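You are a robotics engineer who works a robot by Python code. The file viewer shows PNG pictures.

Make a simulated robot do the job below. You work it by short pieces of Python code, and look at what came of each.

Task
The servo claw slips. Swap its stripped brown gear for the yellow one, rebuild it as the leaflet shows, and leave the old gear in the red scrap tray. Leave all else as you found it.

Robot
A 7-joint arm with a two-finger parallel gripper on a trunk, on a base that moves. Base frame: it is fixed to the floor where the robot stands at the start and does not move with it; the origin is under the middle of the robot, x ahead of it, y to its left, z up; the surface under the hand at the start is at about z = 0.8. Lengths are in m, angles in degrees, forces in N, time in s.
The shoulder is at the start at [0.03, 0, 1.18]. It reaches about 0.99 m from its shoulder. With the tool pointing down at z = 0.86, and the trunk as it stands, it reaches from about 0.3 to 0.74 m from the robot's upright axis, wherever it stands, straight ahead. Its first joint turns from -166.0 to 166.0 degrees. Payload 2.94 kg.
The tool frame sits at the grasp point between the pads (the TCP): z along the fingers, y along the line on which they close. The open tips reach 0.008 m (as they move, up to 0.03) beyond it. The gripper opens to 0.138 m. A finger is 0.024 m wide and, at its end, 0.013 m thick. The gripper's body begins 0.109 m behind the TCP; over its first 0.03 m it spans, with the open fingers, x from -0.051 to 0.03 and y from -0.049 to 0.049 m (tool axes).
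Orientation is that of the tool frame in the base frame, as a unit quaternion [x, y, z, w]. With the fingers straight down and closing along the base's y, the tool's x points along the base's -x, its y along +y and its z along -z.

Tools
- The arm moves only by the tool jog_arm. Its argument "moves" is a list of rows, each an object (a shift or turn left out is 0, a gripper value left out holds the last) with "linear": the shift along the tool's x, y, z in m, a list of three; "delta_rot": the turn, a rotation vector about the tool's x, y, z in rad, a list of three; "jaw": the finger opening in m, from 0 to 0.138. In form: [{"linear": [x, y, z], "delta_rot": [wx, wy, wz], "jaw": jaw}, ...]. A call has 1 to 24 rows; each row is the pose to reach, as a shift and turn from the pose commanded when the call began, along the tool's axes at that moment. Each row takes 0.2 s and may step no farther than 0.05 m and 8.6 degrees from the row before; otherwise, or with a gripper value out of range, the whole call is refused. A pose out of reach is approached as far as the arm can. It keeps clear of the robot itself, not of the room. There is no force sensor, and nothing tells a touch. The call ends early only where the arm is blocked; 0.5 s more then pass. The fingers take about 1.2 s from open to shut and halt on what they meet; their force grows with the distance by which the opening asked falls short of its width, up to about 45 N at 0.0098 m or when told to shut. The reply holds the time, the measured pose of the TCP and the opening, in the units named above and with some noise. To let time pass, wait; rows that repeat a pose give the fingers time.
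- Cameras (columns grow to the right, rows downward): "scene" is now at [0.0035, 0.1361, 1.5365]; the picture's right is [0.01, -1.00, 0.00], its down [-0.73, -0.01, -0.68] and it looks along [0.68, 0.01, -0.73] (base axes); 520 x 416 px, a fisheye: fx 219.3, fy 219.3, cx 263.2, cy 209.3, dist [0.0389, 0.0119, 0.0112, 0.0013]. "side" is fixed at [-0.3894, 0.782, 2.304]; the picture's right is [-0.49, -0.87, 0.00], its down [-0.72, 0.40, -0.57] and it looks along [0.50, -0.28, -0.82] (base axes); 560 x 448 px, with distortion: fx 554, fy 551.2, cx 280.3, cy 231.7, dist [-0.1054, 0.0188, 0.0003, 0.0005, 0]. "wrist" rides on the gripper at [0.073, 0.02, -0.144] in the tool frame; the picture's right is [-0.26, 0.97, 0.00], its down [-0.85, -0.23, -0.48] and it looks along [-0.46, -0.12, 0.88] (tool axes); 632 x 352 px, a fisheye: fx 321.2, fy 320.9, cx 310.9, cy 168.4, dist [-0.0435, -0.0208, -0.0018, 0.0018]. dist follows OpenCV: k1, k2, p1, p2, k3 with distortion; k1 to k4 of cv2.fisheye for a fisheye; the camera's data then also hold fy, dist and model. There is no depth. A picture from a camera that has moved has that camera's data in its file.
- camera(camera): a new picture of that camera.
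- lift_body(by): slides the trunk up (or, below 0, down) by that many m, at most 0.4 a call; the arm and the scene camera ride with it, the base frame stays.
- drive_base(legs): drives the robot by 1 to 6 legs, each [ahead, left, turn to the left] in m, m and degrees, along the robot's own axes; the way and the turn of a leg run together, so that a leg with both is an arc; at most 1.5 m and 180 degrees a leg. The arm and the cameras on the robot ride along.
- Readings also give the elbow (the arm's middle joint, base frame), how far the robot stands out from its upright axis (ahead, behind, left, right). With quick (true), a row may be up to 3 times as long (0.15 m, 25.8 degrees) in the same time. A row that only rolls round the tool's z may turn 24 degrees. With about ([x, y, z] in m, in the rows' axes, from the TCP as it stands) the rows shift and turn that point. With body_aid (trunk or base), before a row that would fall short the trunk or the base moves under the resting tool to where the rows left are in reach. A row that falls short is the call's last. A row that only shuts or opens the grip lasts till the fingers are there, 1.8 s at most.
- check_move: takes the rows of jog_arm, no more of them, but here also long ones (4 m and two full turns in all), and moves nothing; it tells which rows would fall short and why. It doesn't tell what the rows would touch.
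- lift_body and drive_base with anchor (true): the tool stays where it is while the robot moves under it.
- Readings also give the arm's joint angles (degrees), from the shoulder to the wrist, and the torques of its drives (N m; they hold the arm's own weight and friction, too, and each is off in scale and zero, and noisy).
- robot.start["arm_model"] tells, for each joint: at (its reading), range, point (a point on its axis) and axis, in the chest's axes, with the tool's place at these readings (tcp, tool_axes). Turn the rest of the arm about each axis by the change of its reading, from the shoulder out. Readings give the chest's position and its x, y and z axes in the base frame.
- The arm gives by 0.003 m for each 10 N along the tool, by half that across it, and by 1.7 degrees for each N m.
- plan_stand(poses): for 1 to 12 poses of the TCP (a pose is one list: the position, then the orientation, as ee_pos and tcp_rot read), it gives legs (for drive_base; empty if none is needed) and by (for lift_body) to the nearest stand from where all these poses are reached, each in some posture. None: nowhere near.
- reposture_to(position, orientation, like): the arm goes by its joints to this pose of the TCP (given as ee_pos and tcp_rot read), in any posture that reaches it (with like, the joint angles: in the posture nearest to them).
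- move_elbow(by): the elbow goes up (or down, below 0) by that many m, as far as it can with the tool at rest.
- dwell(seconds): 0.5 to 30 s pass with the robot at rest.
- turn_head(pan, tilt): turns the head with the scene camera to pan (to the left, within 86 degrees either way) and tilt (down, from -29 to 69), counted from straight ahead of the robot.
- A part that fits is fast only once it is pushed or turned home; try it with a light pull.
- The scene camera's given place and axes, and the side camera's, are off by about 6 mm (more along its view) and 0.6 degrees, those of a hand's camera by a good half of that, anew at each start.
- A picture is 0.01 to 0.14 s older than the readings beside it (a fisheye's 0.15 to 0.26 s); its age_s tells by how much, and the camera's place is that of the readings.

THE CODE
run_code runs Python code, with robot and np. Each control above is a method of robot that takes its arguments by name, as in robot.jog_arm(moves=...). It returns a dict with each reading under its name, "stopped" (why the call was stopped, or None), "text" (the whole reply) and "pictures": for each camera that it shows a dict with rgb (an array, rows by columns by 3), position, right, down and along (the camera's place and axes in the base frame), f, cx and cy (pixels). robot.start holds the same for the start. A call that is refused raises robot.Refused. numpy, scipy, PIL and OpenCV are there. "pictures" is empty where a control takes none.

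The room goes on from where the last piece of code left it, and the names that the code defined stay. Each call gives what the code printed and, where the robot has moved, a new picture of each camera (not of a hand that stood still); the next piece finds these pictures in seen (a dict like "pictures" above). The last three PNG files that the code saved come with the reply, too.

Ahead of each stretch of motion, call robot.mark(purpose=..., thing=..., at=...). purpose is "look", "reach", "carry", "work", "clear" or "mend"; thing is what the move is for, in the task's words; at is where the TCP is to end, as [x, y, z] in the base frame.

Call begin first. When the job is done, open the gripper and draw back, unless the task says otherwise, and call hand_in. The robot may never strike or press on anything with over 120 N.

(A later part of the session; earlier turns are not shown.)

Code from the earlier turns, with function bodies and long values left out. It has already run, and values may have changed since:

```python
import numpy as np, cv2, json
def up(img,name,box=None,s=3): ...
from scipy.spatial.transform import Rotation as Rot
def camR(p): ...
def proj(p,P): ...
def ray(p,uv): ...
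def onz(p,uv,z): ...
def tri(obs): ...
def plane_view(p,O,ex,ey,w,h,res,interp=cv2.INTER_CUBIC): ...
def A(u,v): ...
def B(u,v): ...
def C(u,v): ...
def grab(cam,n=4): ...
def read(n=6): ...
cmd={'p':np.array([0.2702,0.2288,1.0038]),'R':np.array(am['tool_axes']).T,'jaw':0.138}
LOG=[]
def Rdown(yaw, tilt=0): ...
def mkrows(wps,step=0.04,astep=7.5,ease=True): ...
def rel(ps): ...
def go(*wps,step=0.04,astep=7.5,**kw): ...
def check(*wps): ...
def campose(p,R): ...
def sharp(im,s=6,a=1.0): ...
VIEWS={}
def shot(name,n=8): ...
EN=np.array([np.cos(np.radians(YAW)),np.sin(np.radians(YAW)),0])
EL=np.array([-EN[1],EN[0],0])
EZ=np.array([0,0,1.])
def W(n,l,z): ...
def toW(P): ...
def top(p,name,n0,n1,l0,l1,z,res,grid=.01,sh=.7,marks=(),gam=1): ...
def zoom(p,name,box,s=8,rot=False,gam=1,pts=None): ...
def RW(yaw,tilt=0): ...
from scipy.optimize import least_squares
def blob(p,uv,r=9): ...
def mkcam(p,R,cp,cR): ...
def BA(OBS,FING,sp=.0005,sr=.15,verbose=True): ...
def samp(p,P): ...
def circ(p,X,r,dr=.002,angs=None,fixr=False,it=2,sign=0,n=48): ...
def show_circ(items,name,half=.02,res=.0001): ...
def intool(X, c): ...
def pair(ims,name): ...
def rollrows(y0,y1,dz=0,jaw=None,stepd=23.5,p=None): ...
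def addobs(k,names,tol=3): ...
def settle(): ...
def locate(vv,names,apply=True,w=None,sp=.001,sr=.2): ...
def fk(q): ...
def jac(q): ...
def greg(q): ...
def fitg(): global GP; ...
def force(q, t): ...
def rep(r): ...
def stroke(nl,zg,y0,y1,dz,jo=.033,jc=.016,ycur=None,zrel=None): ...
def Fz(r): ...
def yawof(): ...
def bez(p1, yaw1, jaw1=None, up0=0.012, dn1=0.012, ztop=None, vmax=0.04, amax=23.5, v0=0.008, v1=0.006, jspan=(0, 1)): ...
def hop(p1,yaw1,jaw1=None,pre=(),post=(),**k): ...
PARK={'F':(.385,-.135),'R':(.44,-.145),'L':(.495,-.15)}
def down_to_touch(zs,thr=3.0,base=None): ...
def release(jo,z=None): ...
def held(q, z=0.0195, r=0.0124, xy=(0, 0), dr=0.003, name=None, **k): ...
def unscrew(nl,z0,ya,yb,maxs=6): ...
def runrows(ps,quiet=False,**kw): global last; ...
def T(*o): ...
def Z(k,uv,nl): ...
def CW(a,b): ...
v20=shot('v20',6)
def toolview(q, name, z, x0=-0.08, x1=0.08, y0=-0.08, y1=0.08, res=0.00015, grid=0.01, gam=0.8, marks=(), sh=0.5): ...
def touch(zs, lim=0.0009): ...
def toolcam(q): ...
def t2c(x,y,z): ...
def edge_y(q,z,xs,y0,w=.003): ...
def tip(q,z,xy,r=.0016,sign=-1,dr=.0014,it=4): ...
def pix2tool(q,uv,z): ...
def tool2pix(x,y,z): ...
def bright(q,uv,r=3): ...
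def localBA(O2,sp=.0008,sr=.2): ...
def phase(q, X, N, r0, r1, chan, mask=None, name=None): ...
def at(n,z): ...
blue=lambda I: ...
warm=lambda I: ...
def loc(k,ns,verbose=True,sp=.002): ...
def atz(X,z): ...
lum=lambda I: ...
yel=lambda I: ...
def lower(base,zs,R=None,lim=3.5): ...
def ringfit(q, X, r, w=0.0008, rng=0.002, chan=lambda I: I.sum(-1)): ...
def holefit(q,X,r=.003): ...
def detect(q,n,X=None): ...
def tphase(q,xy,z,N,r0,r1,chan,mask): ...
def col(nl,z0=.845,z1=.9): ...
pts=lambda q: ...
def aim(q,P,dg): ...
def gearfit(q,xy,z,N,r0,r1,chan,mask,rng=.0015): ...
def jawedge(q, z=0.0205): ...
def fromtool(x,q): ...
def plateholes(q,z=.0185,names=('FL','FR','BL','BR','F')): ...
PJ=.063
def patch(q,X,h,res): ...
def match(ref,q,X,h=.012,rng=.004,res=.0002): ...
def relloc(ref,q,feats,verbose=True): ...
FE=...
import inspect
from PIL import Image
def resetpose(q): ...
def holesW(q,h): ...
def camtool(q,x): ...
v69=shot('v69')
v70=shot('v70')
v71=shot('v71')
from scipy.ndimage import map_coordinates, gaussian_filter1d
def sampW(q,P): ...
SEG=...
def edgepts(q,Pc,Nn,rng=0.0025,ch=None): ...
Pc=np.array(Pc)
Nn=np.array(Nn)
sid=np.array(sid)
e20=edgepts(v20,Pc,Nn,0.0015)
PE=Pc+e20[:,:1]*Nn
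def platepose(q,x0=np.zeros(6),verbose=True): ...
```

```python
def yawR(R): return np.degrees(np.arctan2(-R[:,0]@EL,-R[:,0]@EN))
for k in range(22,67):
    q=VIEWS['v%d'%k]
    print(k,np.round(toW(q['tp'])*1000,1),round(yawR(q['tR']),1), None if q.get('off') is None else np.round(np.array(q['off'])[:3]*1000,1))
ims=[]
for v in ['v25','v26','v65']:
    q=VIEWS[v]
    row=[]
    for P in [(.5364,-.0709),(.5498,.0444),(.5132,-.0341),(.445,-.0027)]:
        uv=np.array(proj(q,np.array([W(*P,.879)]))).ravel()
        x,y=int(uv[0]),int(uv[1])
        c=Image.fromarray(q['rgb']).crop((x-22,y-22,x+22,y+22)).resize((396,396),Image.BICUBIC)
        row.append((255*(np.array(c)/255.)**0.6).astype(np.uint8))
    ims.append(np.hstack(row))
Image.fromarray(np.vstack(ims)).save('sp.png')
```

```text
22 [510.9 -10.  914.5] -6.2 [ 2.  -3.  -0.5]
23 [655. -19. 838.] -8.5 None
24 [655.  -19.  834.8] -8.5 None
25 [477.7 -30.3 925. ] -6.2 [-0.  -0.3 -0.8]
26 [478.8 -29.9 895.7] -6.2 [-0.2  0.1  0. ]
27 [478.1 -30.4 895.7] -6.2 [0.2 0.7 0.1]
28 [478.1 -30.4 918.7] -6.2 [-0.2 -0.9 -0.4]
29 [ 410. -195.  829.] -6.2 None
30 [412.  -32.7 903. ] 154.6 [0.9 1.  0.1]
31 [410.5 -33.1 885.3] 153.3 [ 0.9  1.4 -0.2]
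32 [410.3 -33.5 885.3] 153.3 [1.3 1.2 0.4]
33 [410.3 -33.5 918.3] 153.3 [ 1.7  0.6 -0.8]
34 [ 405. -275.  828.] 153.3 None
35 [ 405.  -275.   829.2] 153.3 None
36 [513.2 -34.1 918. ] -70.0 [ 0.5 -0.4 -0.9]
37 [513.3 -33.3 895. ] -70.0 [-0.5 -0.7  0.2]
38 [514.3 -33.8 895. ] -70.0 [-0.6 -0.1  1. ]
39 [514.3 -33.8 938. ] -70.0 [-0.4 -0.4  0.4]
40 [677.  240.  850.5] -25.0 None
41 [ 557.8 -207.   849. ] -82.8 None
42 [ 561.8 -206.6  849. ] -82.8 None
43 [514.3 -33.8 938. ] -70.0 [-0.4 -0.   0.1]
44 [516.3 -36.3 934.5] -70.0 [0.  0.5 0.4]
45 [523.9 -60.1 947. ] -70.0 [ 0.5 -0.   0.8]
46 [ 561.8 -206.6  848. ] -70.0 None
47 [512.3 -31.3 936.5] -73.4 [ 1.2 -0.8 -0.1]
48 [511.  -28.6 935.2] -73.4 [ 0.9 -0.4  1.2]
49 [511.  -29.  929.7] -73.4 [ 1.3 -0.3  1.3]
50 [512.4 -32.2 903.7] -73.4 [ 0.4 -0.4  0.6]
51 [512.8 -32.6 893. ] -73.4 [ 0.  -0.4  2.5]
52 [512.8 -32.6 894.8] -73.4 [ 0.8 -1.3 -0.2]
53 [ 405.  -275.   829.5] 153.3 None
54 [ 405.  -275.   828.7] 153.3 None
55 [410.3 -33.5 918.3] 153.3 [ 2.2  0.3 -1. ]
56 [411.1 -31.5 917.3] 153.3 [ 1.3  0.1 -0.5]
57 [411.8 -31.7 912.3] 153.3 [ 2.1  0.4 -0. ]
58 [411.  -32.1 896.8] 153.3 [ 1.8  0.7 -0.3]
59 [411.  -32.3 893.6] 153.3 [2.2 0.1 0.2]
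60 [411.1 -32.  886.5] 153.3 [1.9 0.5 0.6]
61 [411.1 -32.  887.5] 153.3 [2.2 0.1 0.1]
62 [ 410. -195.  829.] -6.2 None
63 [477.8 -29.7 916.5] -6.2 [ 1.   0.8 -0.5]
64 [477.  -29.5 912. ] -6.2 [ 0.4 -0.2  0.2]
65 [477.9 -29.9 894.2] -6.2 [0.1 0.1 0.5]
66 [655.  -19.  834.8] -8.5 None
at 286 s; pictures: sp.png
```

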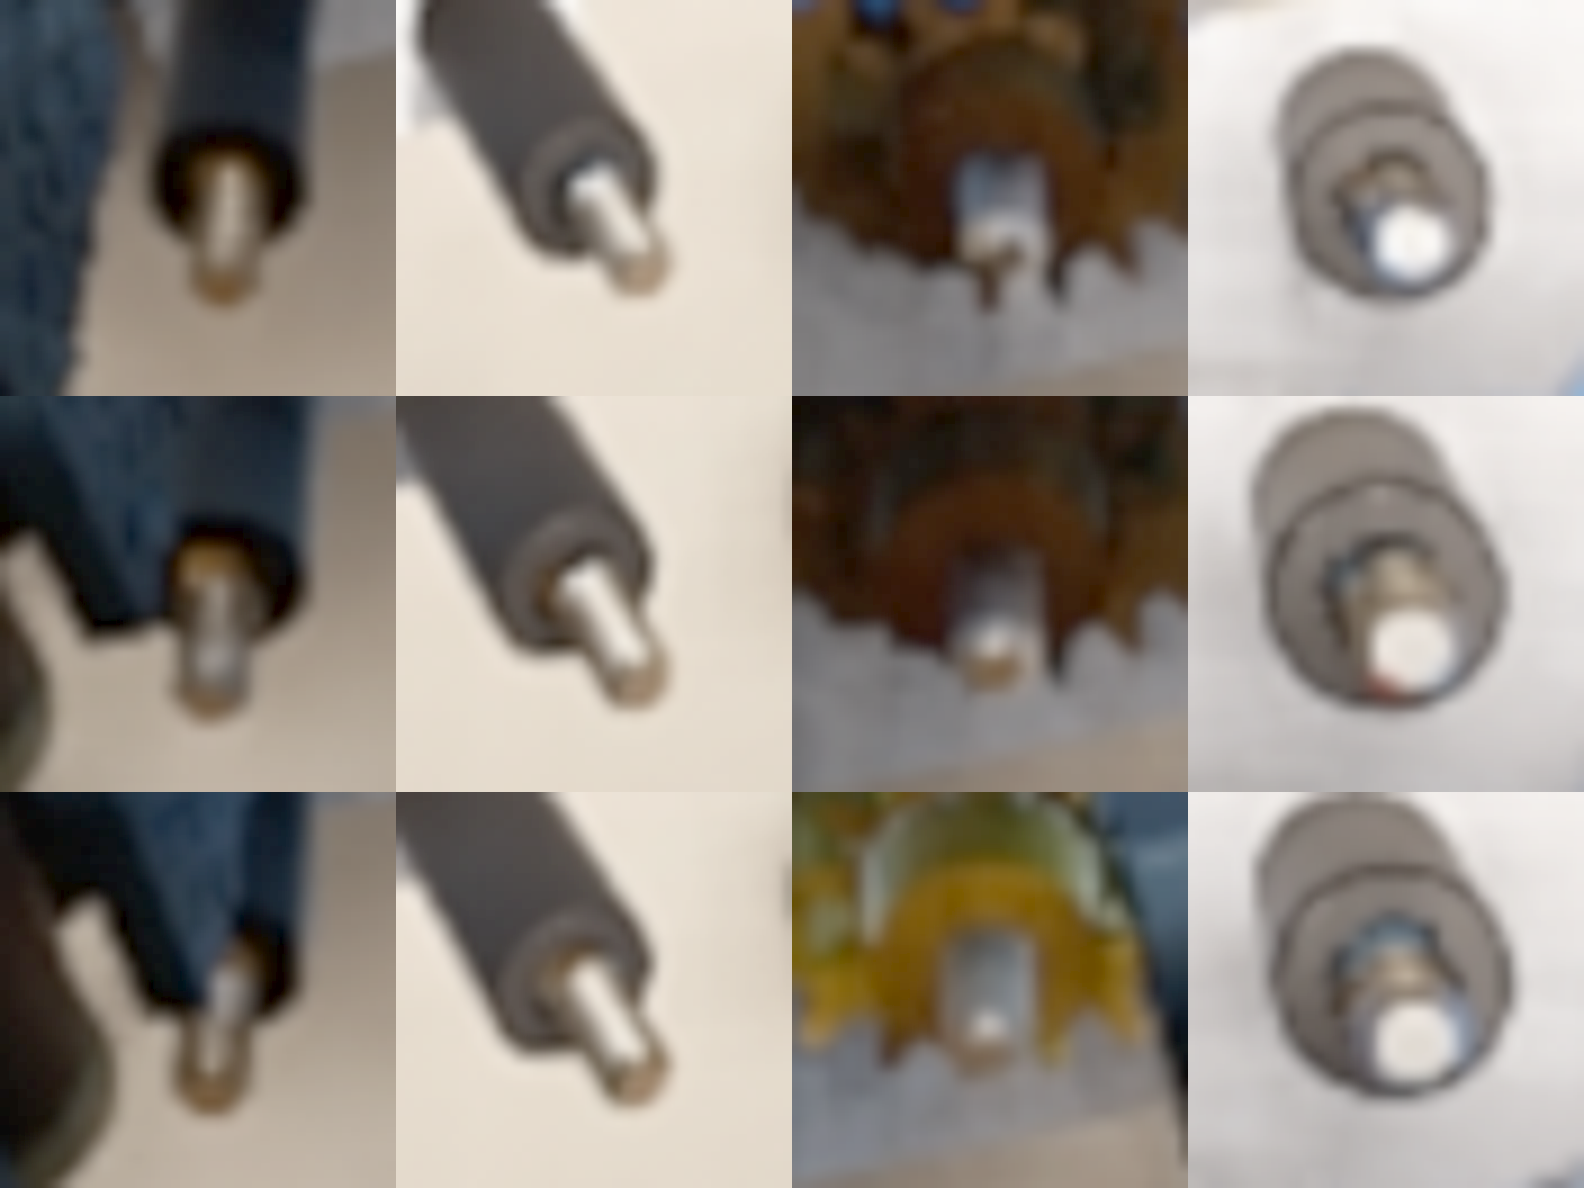

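```python
robot.mark(purpose='mend',thing='blue top plate',at=list(W(.5120,-.0083,.9010)))
R=RW(-6.25)
r=runrows([(W(.5107,-.0087,.9018),R,0.084),(W(.5107,-.0087,.9018),R,PJ)])
r=runrows([(W(.5114,-.0085,.9014),R,PJ),(W(.5121,-.0083,.9010),R,PJ),(W(.5121,-.0083,.9010),R,PJ),(W(.5121,-.0083,.9010),R,PJ)])
v72=shot('v72')
h72=plateholes(v72)
relloc(v20,v72,FE)
x72=platepose(v72)
toolview(v72,'t72.png',0.0185,-0.05,0.085,-0.07,0.07,res=0.00013)
```

```text
t 286.9 cmd [510.7  -8.7 901.8] err [ 0.3 -2.4  0.2] fkz -1.2 deg [-0.18 -0.18  0.09] w 0.0717 q7 50.8 F [ 0.17  0.71 -0.   -0.04] 
t 287.8 cmd [512.1  -8.3 901. ] err [ 0.  -1.8  0.4] fkz -0.4 deg [-0.18 -0.18  0.09] w 0.0717 q7 50.9 F [-0.37  0.26  0.4  -0.01] 
{'FL': [30.7, 23.7], 'FR': [30.5, -23.6], 'BL': [-5.8, 23.6], 'BR': [-5.3, -24.3], 'F': [66.2, 0.1]} scale 1.0119 rot 0.47 mean shift [-0.5   0.01]
off (n,l,z) [-0.9  -0.73  1.52] deg [-0.07  0.01  0.1 ] res [0.1 0.  0.2 0.1 3.4 1.1 7.1 0.2 0.  0.2 4.2] [0.94, 0.95, 0.91, 0.89, 0.99, 0.99, 0.98, 0.61, 0.93, 0.95, 0.93]
shift [0.12 0.81 1.62] rot(n,l,z) [-0.23 -1.23  0.07] sd [0.05 0.03 0.11 0.12 0.1  0.05] res [ 0.02 -0.02  0.04  0.02 -0.07 -0.05  0.05 -0.01  0.   -0.13 -0.69  0.06]
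   F 0.3   R 2.53   L 2.37   FR 1.11   BR 1.89   FL 1.03
at 288 s; pictures: scene, wrist, side, t72.png
```

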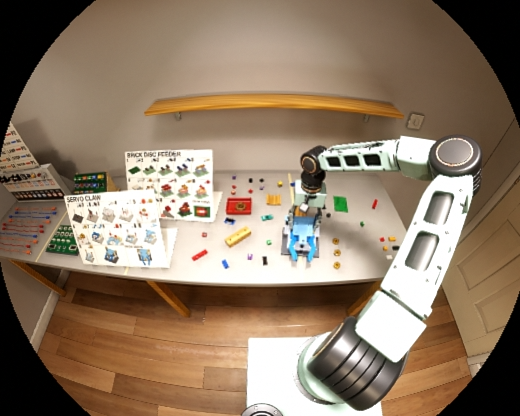

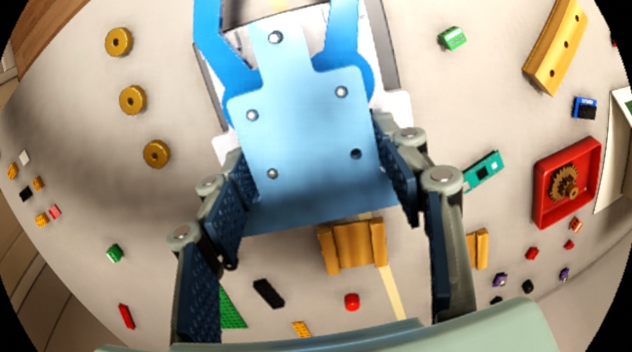

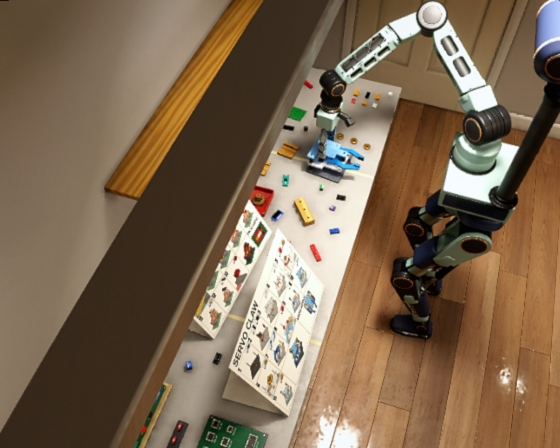

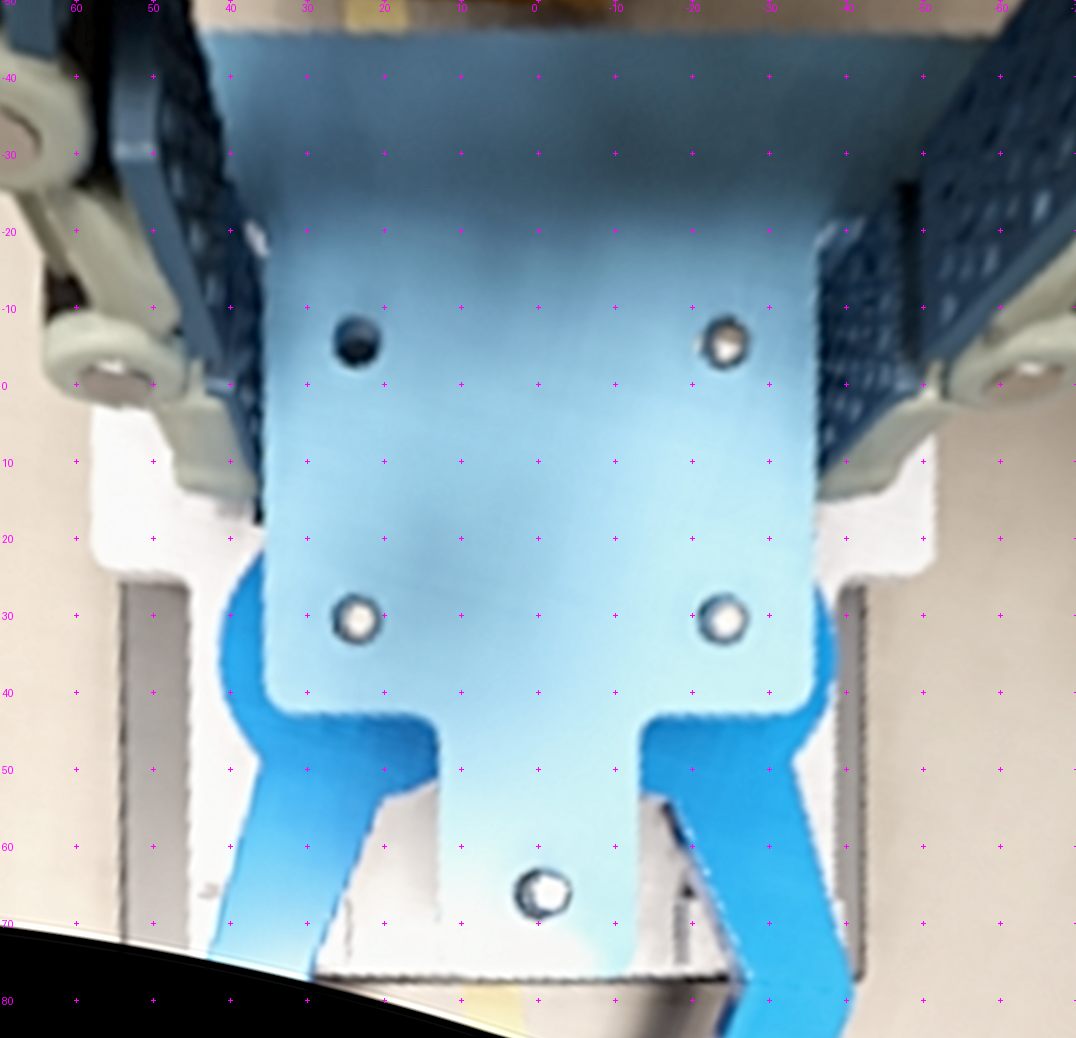

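```python
robot.mark(purpose='mend',thing='blue top plate',at=list(W(.5126,-.0089,.8985)))
def RP(yaw,pitch,roll=0): return Rot.from_rotvec(np.radians(pitch)*EL+np.radians(roll)*EN).as_matrix()@RW(yaw)
r=runrows([(W(.5123,-.0087,.9000),RP(-6.3,0.6),PJ),(W(.5126,-.0089,.8985),RP(-6.3,1.2),PJ),(W(.5126,-.0089,.8985),RP(-6.3,1.2),PJ),(W(.5126,-.0089,.8985),RP(-6.3,1.2),PJ)])
v73=shot('v73')
relloc(v20,v73,FE)
x73=platepose(v73)
print(r['joint torques'])
toolview(v73,'t73.png',0.0185,-0.05,0.085,-0.07,0.07,res=0.00013)
```

```text
t 288.7 cmd [512.6  -8.9 898.5] err [-1.6 -1.4  1.9] fkz 0.8 deg [-0.09  0.02  0.25] w 0.0717 q7 49.6 F [-1.34  0.31  3.04 -0.02] 
off (n,l,z) [-1.04 -0.28  2.12] deg [-0.01  0.1   0.25] res [0.1 0.1 0.1 0.7 2.  6.2 0.8 6.6 0.3 0. ] [0.94, 0.96, 0.91, 0.91, 0.98, 0.63, 0.98, 0.98, 0.9, 0.96]
shift [ 0.05  0.67 -0.15] rot(n,l,z) [-0.09 -0.08  0.19] sd [0.05 0.03 0.1  0.09 0.09 0.04] res [-0.01  0.    0.11  0.01 -0.08 -0.07 -0.01  0.01  0.01  0.63  0.14  0.25]
   F -0.25   R -0.01   L -0.18   FR -0.16   BR -0.1   FL -0.23
[1.2, -19.57, 3.65, -4.35, -0.08, -0.4, 0.12]
at 289 s; pictures: scene, wrist, side, t73.png
```

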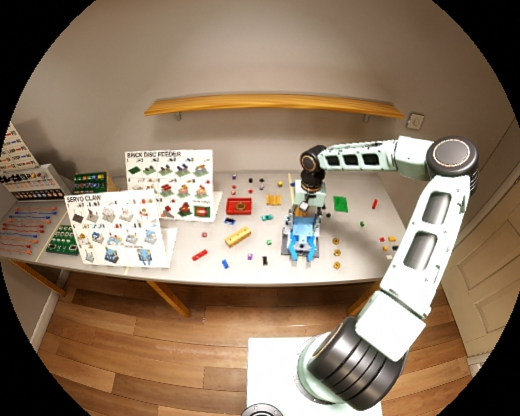

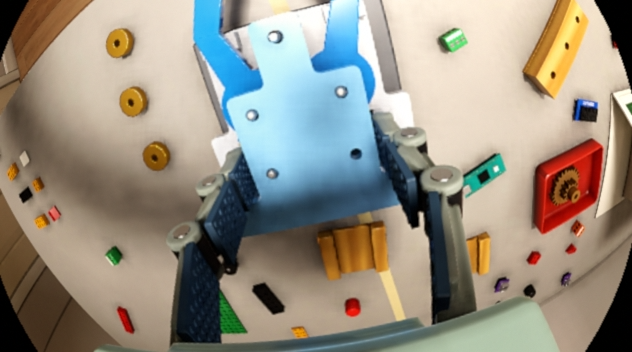

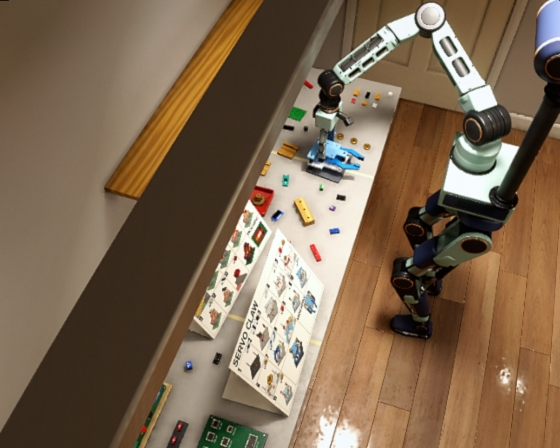

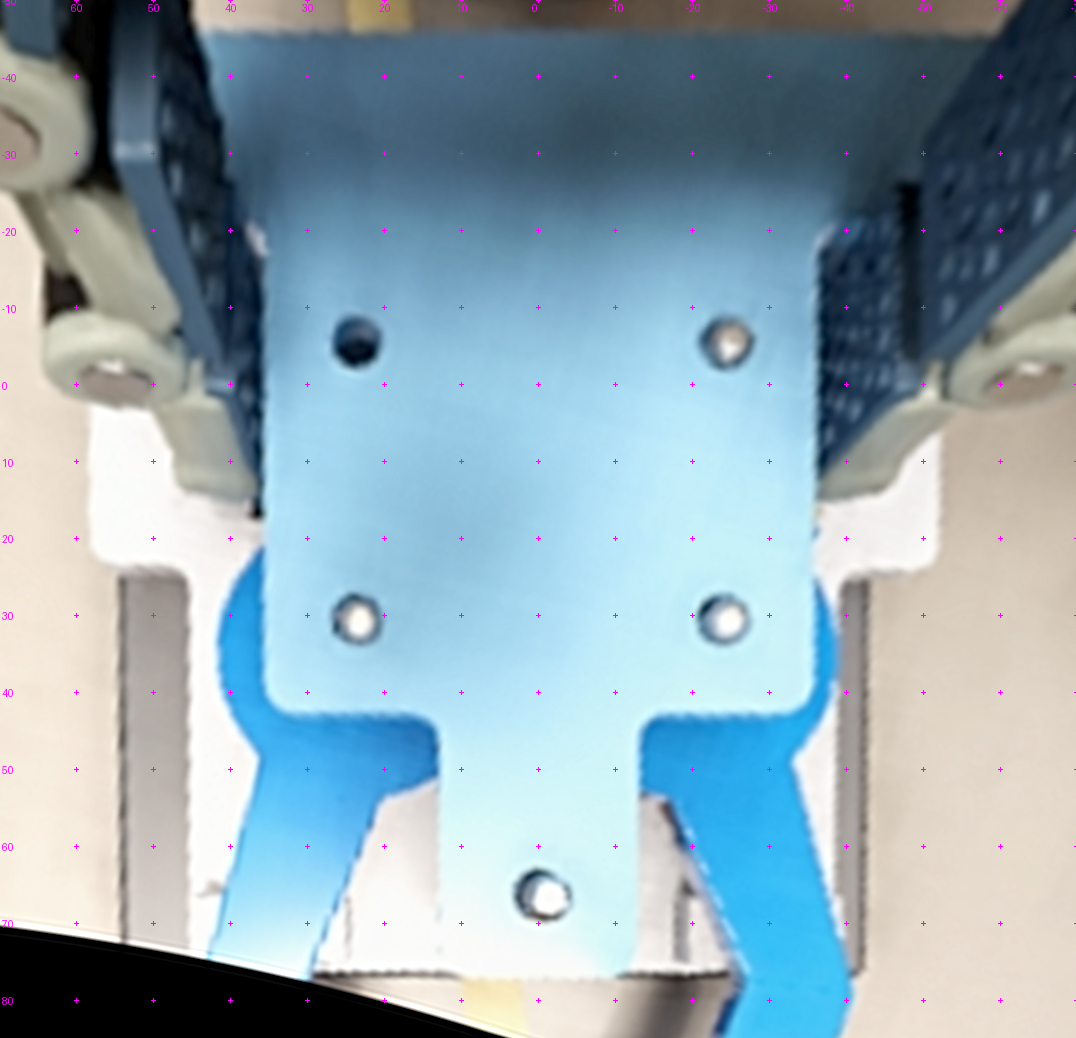

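```python
robot.mark(purpose='clear',thing='blue top plate',at=list(W(.5126,-.0089,.8995)))
r=runrows([(W(.5126,-.0089,.8995),RP(-6.3,1.2),0.088)])
cmd['yaw']=-6.3
v74=shot('v74')
relloc(v20,v74,FE)
x74=platepose(v74)
toolview(v74,'t74.png',0.0185,-0.05,0.085,-0.07,0.07,res=0.00013)
for k,P in PARK.items():
    for q in (v20,v74):
        o=circ(q,W(P[0],P[1],.8105),.0122,dr=0.003)
        print(k,o if not isinstance(o,tuple) else [np.round(toW(o[0])*1000,1)]+[x for x in o[1:] if np.ndim(x)==0])
for i in range(0,50):
    L=LOG[i]; r=L[2]
    dR=(Rot.from_quat(r['tcp_rot'])*Rot.from_matrix(L[1]).inv()).as_rotvec()
    print(i,r['time_s'],np.round(toW(L[0])*1000,1),round(yawR(L[1])),np.round((toW(np.array(r['ee_pos']))-toW(L[0]))*1000,1),round(np.degrees(dR[2]),2),round(Fz(r),1), r['width'],r['joint torques'][6], r['joint angles'][6])
```

```text
t 289.5 cmd [512.6  -8.9 899.5] err [-1.6 -1.4  0.8] fkz -0.5 deg [-0.06 -0.09 -0.22] w 0.0875 q7 50.1 F [-0.03  0.72  0.29  0.01] 
off (n,l,z) [-0.75 -0.53  1.1 ] deg [ 0.17  0.16 -0.24] res [0.2 0.1 0.1 0.3 3.7 0.6 0.5 0.1 0.2 0. ] [0.94, 0.96, 0.93, 0.91, 0.98, 0.98, 0.98, 0.76, 0.91, 0.95]
shift [0.29 0.32 0.02] rot(n,l,z) [ 0.13 -0.14  0.05] sd [0.04 0.02 0.08 0.07 0.07 0.03] res [-0.   -0.    0.05  0.07 -0.06 -0.06 -0.   -0.25  0.09 -0.13  0.07 -0.01]
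   F -0.12   R -0.05   L 0.25   FR -0.1   BR -0.02   FL 0.02
F [array([ 387.4, -133.9,  810.5]), np.float64(0.012703271407251021), 0.1152840682487053]
F [array([ 387.4, -134. ,  810.5]), np.float64(0.012652375858931173), 0.2155649695721688]
R [array([ 440.4, -145.3,  810.5]), np.float64(0.01278757299043964), 0.19554433316501527]
R [array([ 440.3, -145.4,  810.5]), np.float64(0.012733775067114615), 0.21150586136403024]
L [array([ 493.9, -149.9,  810.5]), np.float64(0.012852394698559364), 0.21752445862204384]
L [array([ 493.9, -150. ,  810.5]), np.float64(0.012814793718319466), 0.200249091874421]
C [array([ 409.8, -195.5,  810.5]), np.float64(0.012233062329638123), 0.8325880064858511]
C [array([ 409.5, -196.2,  810.5]), np.float64(0.012691142533592421), 0.7026619992663554]
J [array([ 404.4, -273.8,  810.5]), np.float64(0.011427829383996021), 0.9774872880855806]
J [array([ 404.2, -273.2,  810.5]), np.float64(0.010268914991865196), 0.7422409353627502]
0 14.5 [445.  -0. 975.] -62 [-0.1 -1.3  0.2] -0.19 1.5 0.0902 0.11 92.3
1 16.5 [451.   -0.5 935. ] -122 [-0.2 -1.3  1.3] -0.14 -1.1 0.0495 0.1 146.8
2 17.5 [445.2  -0.8 912.8] -136 [-0.6 -0.1  1.4] -0.17 -1.8 0.0379 0.12 159.8
3 18.6 [444.5  -2.4 913.2] -136 [ 1.4 -1.4 -1.3] -0.17 -2.9 0.0257 0.16 157.6
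4 19.4 [444.5  -2.4 913.2] -88 [ 1.5 -1.5 -1.2] 0.04 -2.8 0.0257 0.07 118.6
5 22.7 [444.5  -2.4 914.7] -166 [-0.7 -1.6 -1.2] -0.01 -4.3 0.0257 0.11 -136.3
6 27.8 [444.6  -1.5 914.6] -138 [ 0.2 -2.3  1.2] 0.04 -2.1 0.0257 0.11 158.8
7 31.3 [444.6  -1.5 917.4] -142 [ 0.1 -2.5 -2. ] 0.22 -0.4 0.0257 0.08 -159.7
8 32.4 [444.6  -1.5 920.4] -142 [ 0.5 -2.5 -4.7] 0.06 -7.3 0.0257 0.18 -159.7
9 37.1 [444.6  -1.5 915.6] -138 [ 1. -0.  1.] 0.04 -2.3 0.0257 0.09 158.6
10 40.5 [444.6  -1.5 920.1] -142 [ 1.6 -0.9 -1.3] -0.19 -8.0 0.0257 0.12 -159.5
11 45.7 [444.6  -1.5 916.6] -138 [-0.4 -1.6  1. ] -0.29 -2.1 0.0261 0.07 158.5
12 49.3 [444.6  -1.5 921.6] -142 [ 0.6 -1.6 -1.8] -0.03 -6.3 0.0261 0.11 -159.9
13 53.9 [444.6  -1.5 917.5] -138 [ 0.3 -1.8  0.5] 0.04 -2.5 0.0261 0.1 157.9
14 57.4 [444.6  -1.5 922.5] -142 [-0.2 -1.4  0.2] 0.13 0.5 0.0261 0.18 -160.0
15 63.1 [ 385. -135.  837.] 40 [ 0.3 -1.8  0.9] -0.08 0.1 0.0261 0.18 1.5
16 64.4 [ 385.  -135.   831.5] 40 [ 0.4 -2.1  0.9] -0.08 0.4 0.0261 0.15 2.1
17 65.0 [ 385. -135.  830.] 40 [-0.9 -2.4  0.5] -0.08 1.2 0.0261 0.14 2.3
18 65.3 [ 385.  -135.   828.5] 40 [-1.  -2.4  2. ] -0.08 2.1 0.0261 0.15 2.4
19 65.7 [ 385. -135.  827.] 40 [-1.1 -2.3  3.5] -0.08 10.6 0.0261 0.17 2.3
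20 66.5 [ 385. -135.  830.] 40 [-0.2 -0.9 -0.4] -0.08 -0.8 0.0395 0.14 1.9
21 69.5 [ 465.2 -100.9  948.1] -57 [-0.3 -0.3  0.6] -0.12 -1.8 0.0395 0.08 76.8
22 72.4 [535.6 -71.  913.5] -145 [ 0.  -1.9  0.7] -0.2 -1.9 0.0395 0.09 156.0
23 74.3 [536.4 -70.9 913.2] -156 [ 0.5 -1.3  1.1] -0.04 -2.1 0.0257 0.1 163.0
24 79.2 [536.4 -70.9 914.2] -144 [-1.8 -2.1  0.5] -0.23 -0.7 0.0257 0.06 -172.8
25 85.1 [536.4 -70.9 914.1] -156 [-0.1 -1.2 -0.1] 0.12 -1.7 0.026 0.12 173.2
26 91.4 [536.4 -70.9 915.1] -144 [-0.2  1.3  0.5] -0.14 -3.4 0.026 0.13 -172.7
27 97.0 [536.4 -70.9 915. ] -156 [ 0.8 -1.1  0.5] 21.77 -4.1 0.0323 0.16 172.4
28 100.5 [536.4 -70.9 916. ] -144 [-1.  -0.6 -1.7] -1.45 -1.4 0.0258 0.07 -172.0
29 108.0 [536.4 -70.9 915.9] -156 [-1.1 -0.3 -0.1] -1.38 -3.3 0.0262 0.13 172.6
30 112.7 [536.4 -70.9 921.4] -144 [ 0.  -2.  -0.1] -1.2 -0.0 0.0262 0.12 -172.3
31 119.0 [ 440.  -145.   833.5] 40 [ 0.9 -2.5  0.2] 0.17 0.7 0.0262 0.12 -0.3
32 119.5 [ 440.  -145.   830.5] 40 [ 0.5 -1.8  0.6] 0.17 0.6 0.0262 0.21 -0.2
33 119.9 [ 440. -145.  829.] 40 [ 0.2 -2.1  1.3] 0.17 0.6 0.0262 0.15 -0.2
34 120.4 [ 440.  -145.   827.5] 40 [-0.4 -2.   2.3] 0.17 3.6 0.0262 0.09 -0.1
35 121.2 [ 440.  -145.   829.7] 40 [ 0.8 -2.8  2.2] 0.17 0.7 0.0404 0.12 -0.2
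36 124.2 [492.3 -56.4 957.3] -46 [-0.5 -2.   1.7] -0.44 1.9 0.04 0.12 90.4
37 127.3 [550.6  42.6 913.2] -138 [-1.3 -2.2  0.8] -0.29 -0.7 0.04 0.19 173.1
38 128.6 [549.8  44.4 913.2] -133 [-0.9 -2.8 -0.1] -0.1 0.1 0.0258 0.16 166.7
39 132.1 [549.8  44.4 914.2] -155 [-0.9 -2.3  1.3] 0.36 -0.1 0.0258 0.12 -153.1
40 136.4 [549.8  44.4 914.1] -118 [ 0.9 -2.4  1.1] -0.4 -1.8 0.0258 0.09 151.5
41 139.6 [549.8  44.4 915.1] -155 [-0.1 -1.5  2.5] -0.06 1.7 0.0258 0.17 -152.5
42 144.4 [549.8  44.4 915. ] -118 [ 0.6 -2.   0.2] -0.4 -2.4 0.0256 0.07 152.5
43 147.7 [549.8  44.4 916. ] -155 [ 0.6 -3.   1.1] -0.06 -0.7 0.0256 0.08 -152.5
44 152.0 [549.8  44.4 915.9] -118 [ 1.  -3.   1.6] -0.31 -0.6 0.0256 0.04 152.4
45 155.3 [549.8  44.4 916.9] -155 [-0.  -2.2  2.1] -0.21 -0.3 0.0256 0.13 -152.3
46 159.6 [549.8  44.4 916.8] -118 [ 0.5 -2.5  0.8] -0.31 -1.0 0.0261 0.15 153.2
47 161.7 [549.8  44.4 922.3] 60 [ 0.2 -2.1  2.8] -0.03 0.8 0.0261 0.18 -10.7
48 164.7 [ 495. -150.  830.] 10 [-0.4 -1.7 -0.2] -0.36 0.1 0.0261 0.12 22.0
49 165.4 [ 495.  -150.   829.2] 10 [ 0.1 -1.4  1.5] -0.26 0.4 0.0395 0.14 21.4
at 290 s; pictures: scene, wrist, side, t74.png
```

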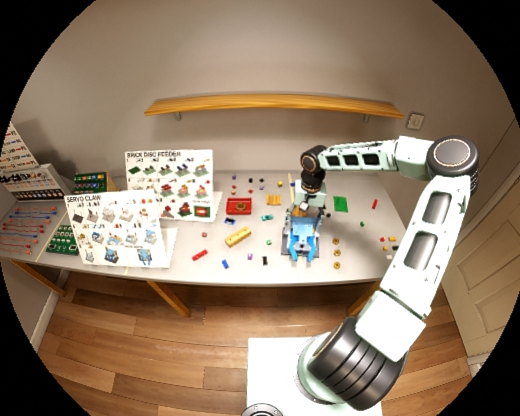

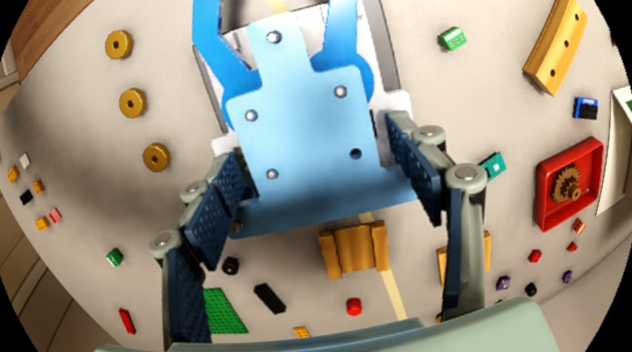

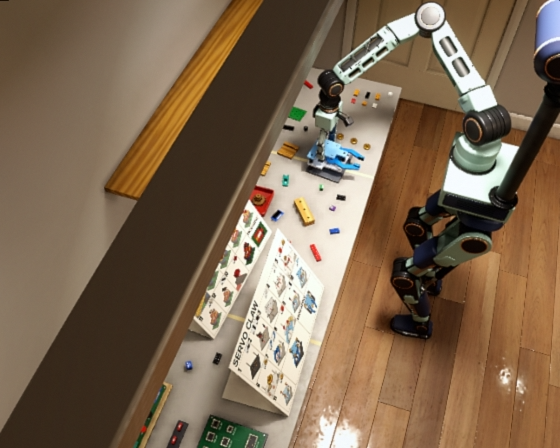

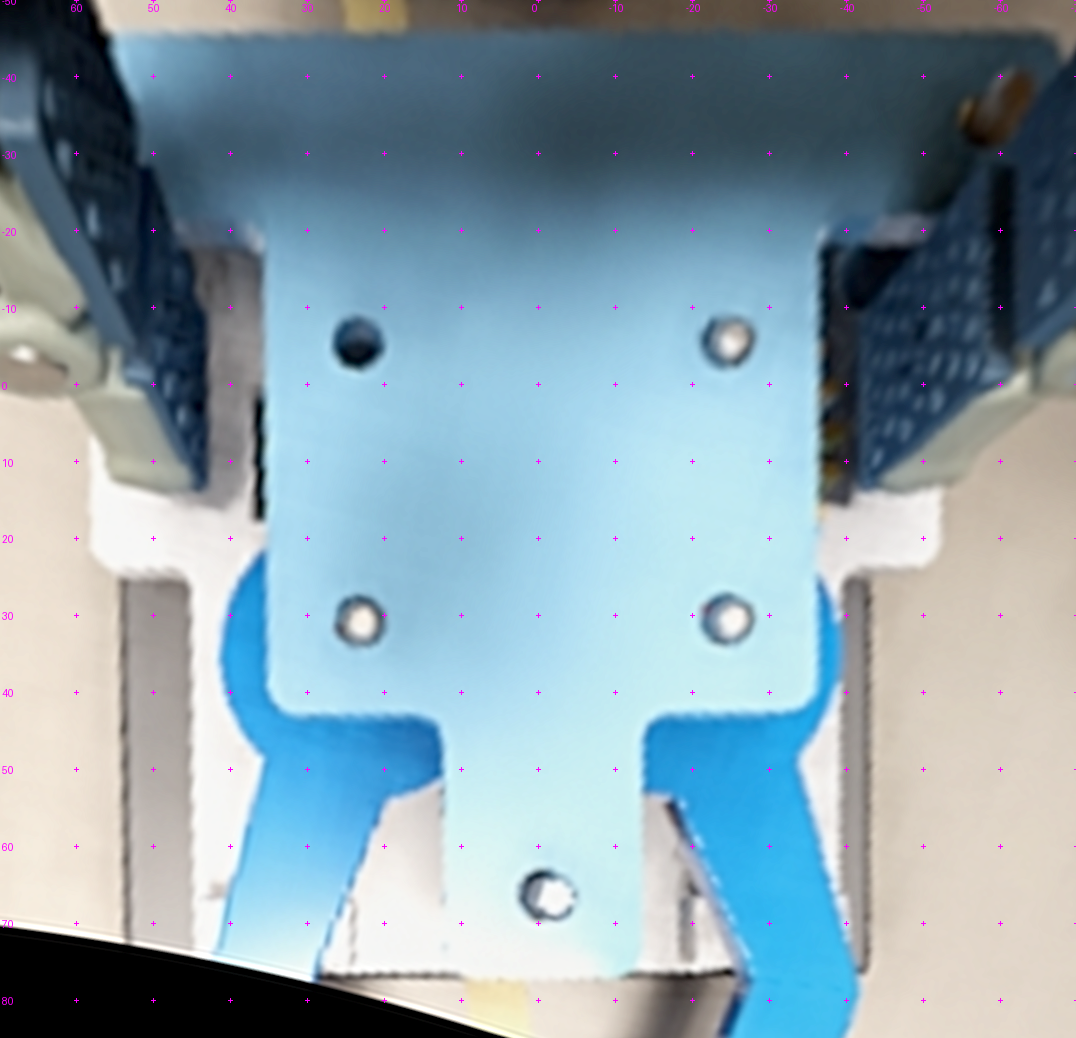

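```python
ps=bez(W(.3856,-.1347,.8298),52,0.040,up0=0.035,dn1=0.03,ztop=0.96,jspan=(0.3,0.8))
for p,R_,j in ps: print(np.round(toW(p)*1000,1),round(yawR(R_),1),round(j,3))
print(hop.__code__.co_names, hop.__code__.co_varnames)
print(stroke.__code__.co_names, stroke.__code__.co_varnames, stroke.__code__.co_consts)
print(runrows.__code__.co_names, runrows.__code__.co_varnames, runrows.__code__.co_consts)
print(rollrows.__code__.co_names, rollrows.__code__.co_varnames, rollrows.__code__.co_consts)
```

```text
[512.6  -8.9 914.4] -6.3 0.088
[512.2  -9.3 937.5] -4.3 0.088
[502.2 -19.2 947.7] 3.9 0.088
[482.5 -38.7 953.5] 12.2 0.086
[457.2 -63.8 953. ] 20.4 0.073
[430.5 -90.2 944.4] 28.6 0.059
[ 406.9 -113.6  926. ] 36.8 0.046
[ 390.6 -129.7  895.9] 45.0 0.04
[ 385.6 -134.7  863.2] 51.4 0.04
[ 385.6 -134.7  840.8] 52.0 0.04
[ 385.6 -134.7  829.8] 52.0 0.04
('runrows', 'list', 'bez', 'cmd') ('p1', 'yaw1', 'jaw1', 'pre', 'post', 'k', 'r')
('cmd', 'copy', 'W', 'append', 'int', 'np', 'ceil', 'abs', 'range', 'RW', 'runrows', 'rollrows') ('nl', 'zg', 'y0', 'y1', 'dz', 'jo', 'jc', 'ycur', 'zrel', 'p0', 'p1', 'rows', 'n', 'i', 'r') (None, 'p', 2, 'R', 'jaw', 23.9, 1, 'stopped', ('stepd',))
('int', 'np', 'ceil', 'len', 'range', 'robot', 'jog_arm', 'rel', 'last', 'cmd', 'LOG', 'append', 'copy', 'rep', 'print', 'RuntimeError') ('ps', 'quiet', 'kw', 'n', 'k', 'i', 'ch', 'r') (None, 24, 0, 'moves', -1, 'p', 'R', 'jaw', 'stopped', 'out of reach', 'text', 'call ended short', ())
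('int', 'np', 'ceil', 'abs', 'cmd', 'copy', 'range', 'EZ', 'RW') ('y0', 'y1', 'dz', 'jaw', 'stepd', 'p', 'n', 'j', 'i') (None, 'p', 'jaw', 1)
at 290 s; pictures: none, as the robot has not moved
```

```python
robot.mark(purpose='reach',thing='brass thumb nut',at=list(W(.3856,-.1347,.8298)))
r=hop(W(.3856,-.1347,.8298),52,0.040,up0=0.035,dn1=0.03,ztop=0.96,jspan=(0.3,0.8))
settle()
v75=shot('v75')
print(held(v75,z=0.0195,r=0.0127,name='h75.png'))
```

```text
t 292.1 cmd [ 385.6 -134.7  829.8] err [-1.3 -2.3  0.4] fkz 2.6 deg [-0.08 -0.08 -0.07] w 0.04 q7 -7.6 F [-0.04  0.23 -0.04  0.02] 
tool x,y mm -0.76 0.02 r 12.4 fit 0.17
[-0.0008  0.      0.    ]
at 293 s; pictures: scene, wrist, side, h75.png
```

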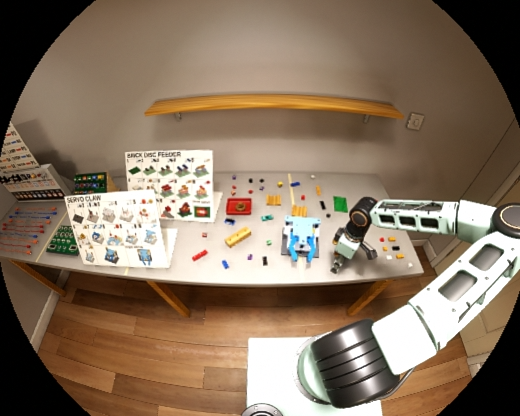

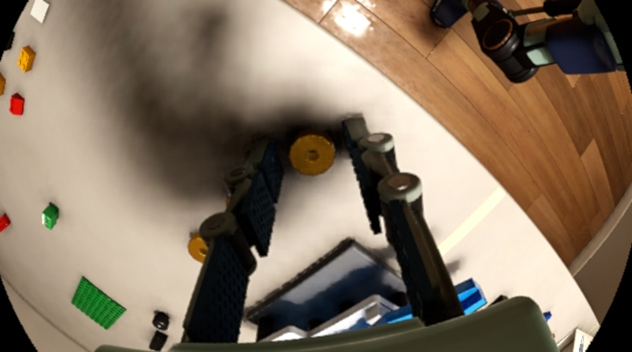

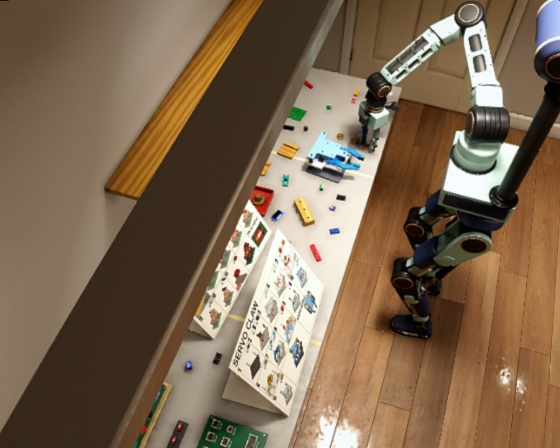

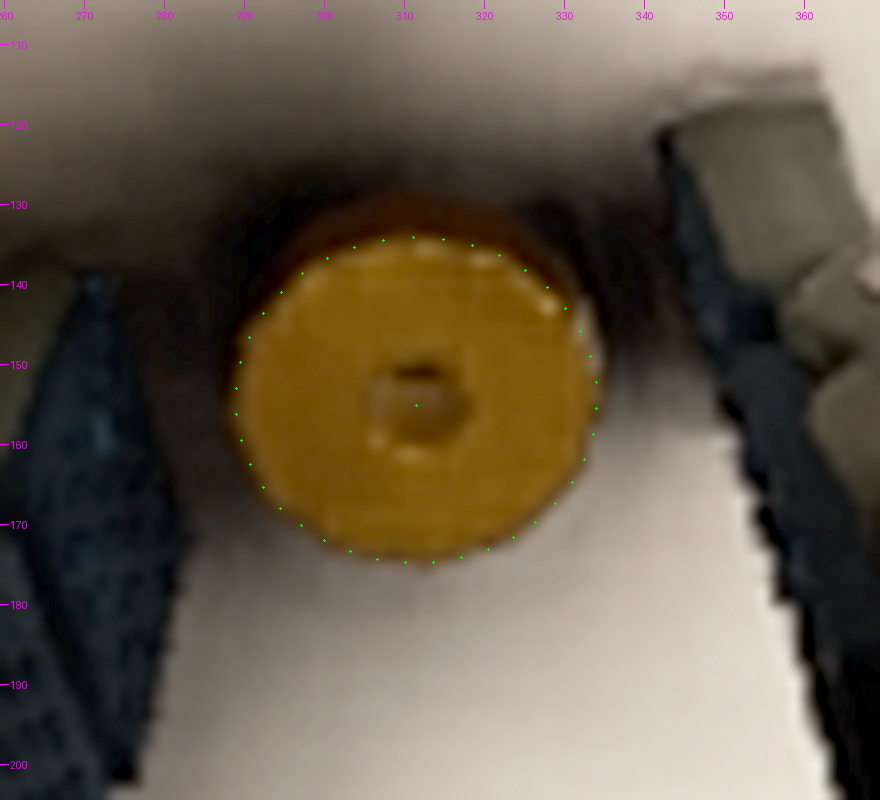

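```python
p=cmd['p']+cmd['R']@np.array([-0.0009,0,0])
robot.mark(purpose='reach',thing='brass thumb nut',at=list(p))
r=runrows([(p,cmd['R'],0.036),(p,cmd['R'],0.016)])
robot.mark(purpose='carry',thing='brass thumb nut',at=list(W(.4450,-.0020,.917)))
ps=bez(W(.4450,-.0020,.9235),150,None,up0=0.05,dn1=0.015,ztop=0.96)
for p_,R_,j in ps: print(np.round(toW(p_)*1000,1),round(yawR(R_),1),round(j,3))
assert 0.024<r['width']<0.028
```

```text
t 293.8 cmd [ 386.2 -134.   829.8] err [-1.  -1.3  2.8] fkz 2.5 deg [-0.07 -0.25 -0.15] w 0.0256 q7 -7.4 F [-0.14 -0.03  0.37 -0.04] 
[ 386.2 -134.   845.4] 52.0 0.016
[ 386.2 -134.   874.7] 52.0 0.016
[ 387.1 -131.9  898.6] 59.2 0.016
[ 390.2 -125.   916.6] 67.6 0.016
[ 395.  -114.1  930.7] 76.0 0.016
[ 401.2 -100.2  941.2] 84.4 0.016
[408.3 -84.4 948.6] 92.8 0.016
[415.7 -67.6 953.1] 101.2 0.016
[423.2 -50.8 955. ] 109.6 0.016
[430.2 -35.1 954.7] 118.0 0.016
[436.4 -21.3 952.4] 126.4 0.016
[441.2 -10.6 948.6] 134.7 0.016
[444.2  -3.9 943.4] 143.1 0.016
[445.   -2.  935.1] 150.0 0.016
[445.   -2.  923.5] 150.0 0.016
at 294 s; pictures: scene, wrist, side
```

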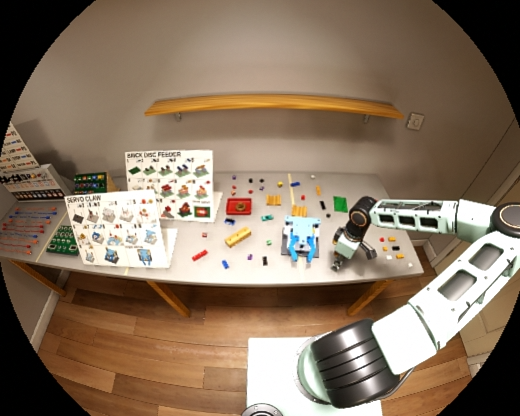

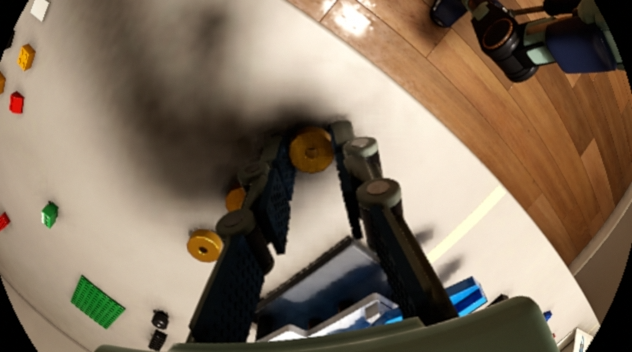

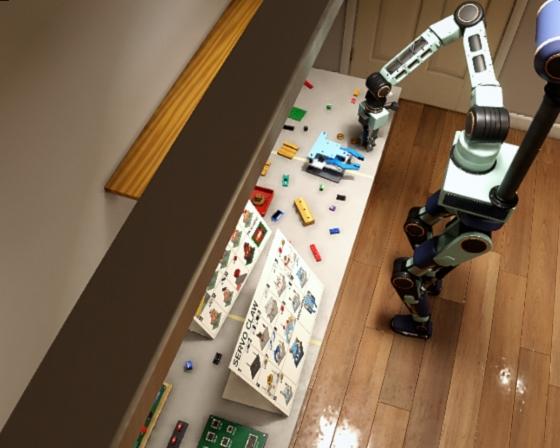

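```python
v76=shot('v76')
print(held(v76,z=0.0195,r=0.0127,name='h76.png'))
print(tool2pix(0,0,0.0195))
for v in ['v5','v6','v7','v8','v9','v10','v11','v12','v13','v14','v15','v16','v17','v18','v19']:
    q=VIEWS[v]
    try:
        print(v,np.round(toW(q['tp'])*1000,1),round(yawR(q['tR'])),end=' '); held(q,z=0.0195,r=0.0124)
    except Exception as e: print(e)
```

```text
tool x,y mm 0.71 -0.03 r 12.36 fit 0.23
[ 0.0007 -0.      0.    ]
[311.2301 154.0035]
v5 [444.5  -2.4 913.2] -136 tool x,y mm -0.65 -0.21 r 12.43 fit 0.16
v6 [444.5  -2.4 913.2] -88 tool x,y mm -0.33 -0.25 r 12.32 fit 0.22
v7 [444.5  -2.4 913.2] -88 tool x,y mm -0.21 -0.28 r 12.4 fit 0.2
v8 [444.5  -2.4 914.7] -166 tool x,y mm -0.83 -0.2 r 12.44 fit 0.17
v9 [444.6  -1.5 917.4] -142 tool x,y mm -0.62 0.05 r 12.26 fit 0.21
v10 [444.6  -1.5 920.4] -142 tool x,y mm -0.46 0.08 r 12.36 fit 0.22
v11 [444.6  -1.5 920.1] -142 tool x,y mm -1.4 0.2 r 12.13 fit 0.18
v12 [444.6  -1.5 922.5] -142 tool x,y mm -1.18 0.05 r 12.24 fit 0.22
v13 [ 385. -135.  837.] 40 tool x,y mm -0.94 -0.09 r 12.27 fit 0.15
v14 [535.6 -71.  913.5] -145 tool x,y mm 0.57 0.61 r 12.54 fit 0.25
v15 [536.4 -70.9 921.4] -144 tool x,y mm -0.29 -0.15 r 12.4 fit 0.15
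v16 [ 440.  -145.   827.5] 40 tool x,y mm 0.1 -0.25 r 12.39 fit 0.14
v17 [550.6  42.6 913.2] -138 tool x,y mm 0.93 -2.06 r 12.24 fit 0.24
v18 [549.8  44.4 922.3] 60 tool x,y mm 1.08 -0.18 r 12.06 fit 0.19
v19 [ 495.  -150.   829.2] 10 tool x,y mm 0.84 0.11 r 12.46 fit 0.11
at 294 s; pictures: h76.png
```

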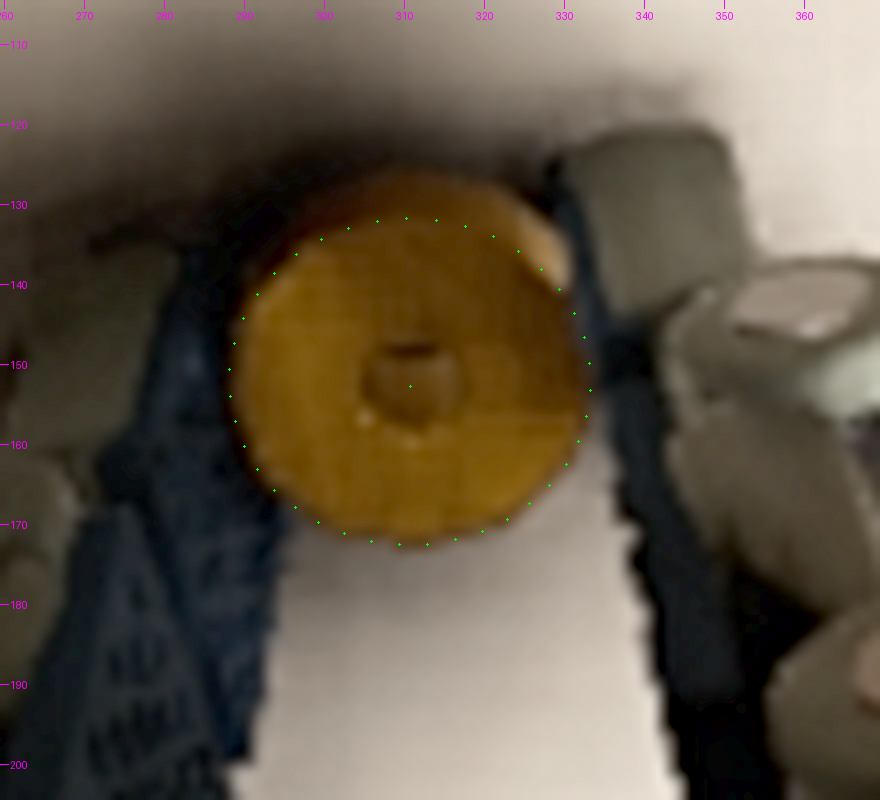

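```python
r=hop(W(.4450,-.0020,.9240),150,None,up0=0.05,dn1=0.015,ztop=0.96)
settle()
v77=shot('v77')
print(held(v77,z=0.0205,r=0.0124))
toolview(v77,'t77.png',0.041,-0.04,0.09,-0.07,0.07,res=0.00013)
```

```text
t 297.2 cmd [445.  -2. 924.] err [-0.6 -1.9  0.6] fkz 2.0 deg [-0.22 -0.14 -0.21] w 0.0256 q7 -91.8 F [ 0.06  0.05 -0.18  0.01] 
tool x,y mm 0.03 0.02 r 12.45 fit 0.18
[0. 0. 0.]
at 298 s; pictures: scene, wrist, side, t77.png
```

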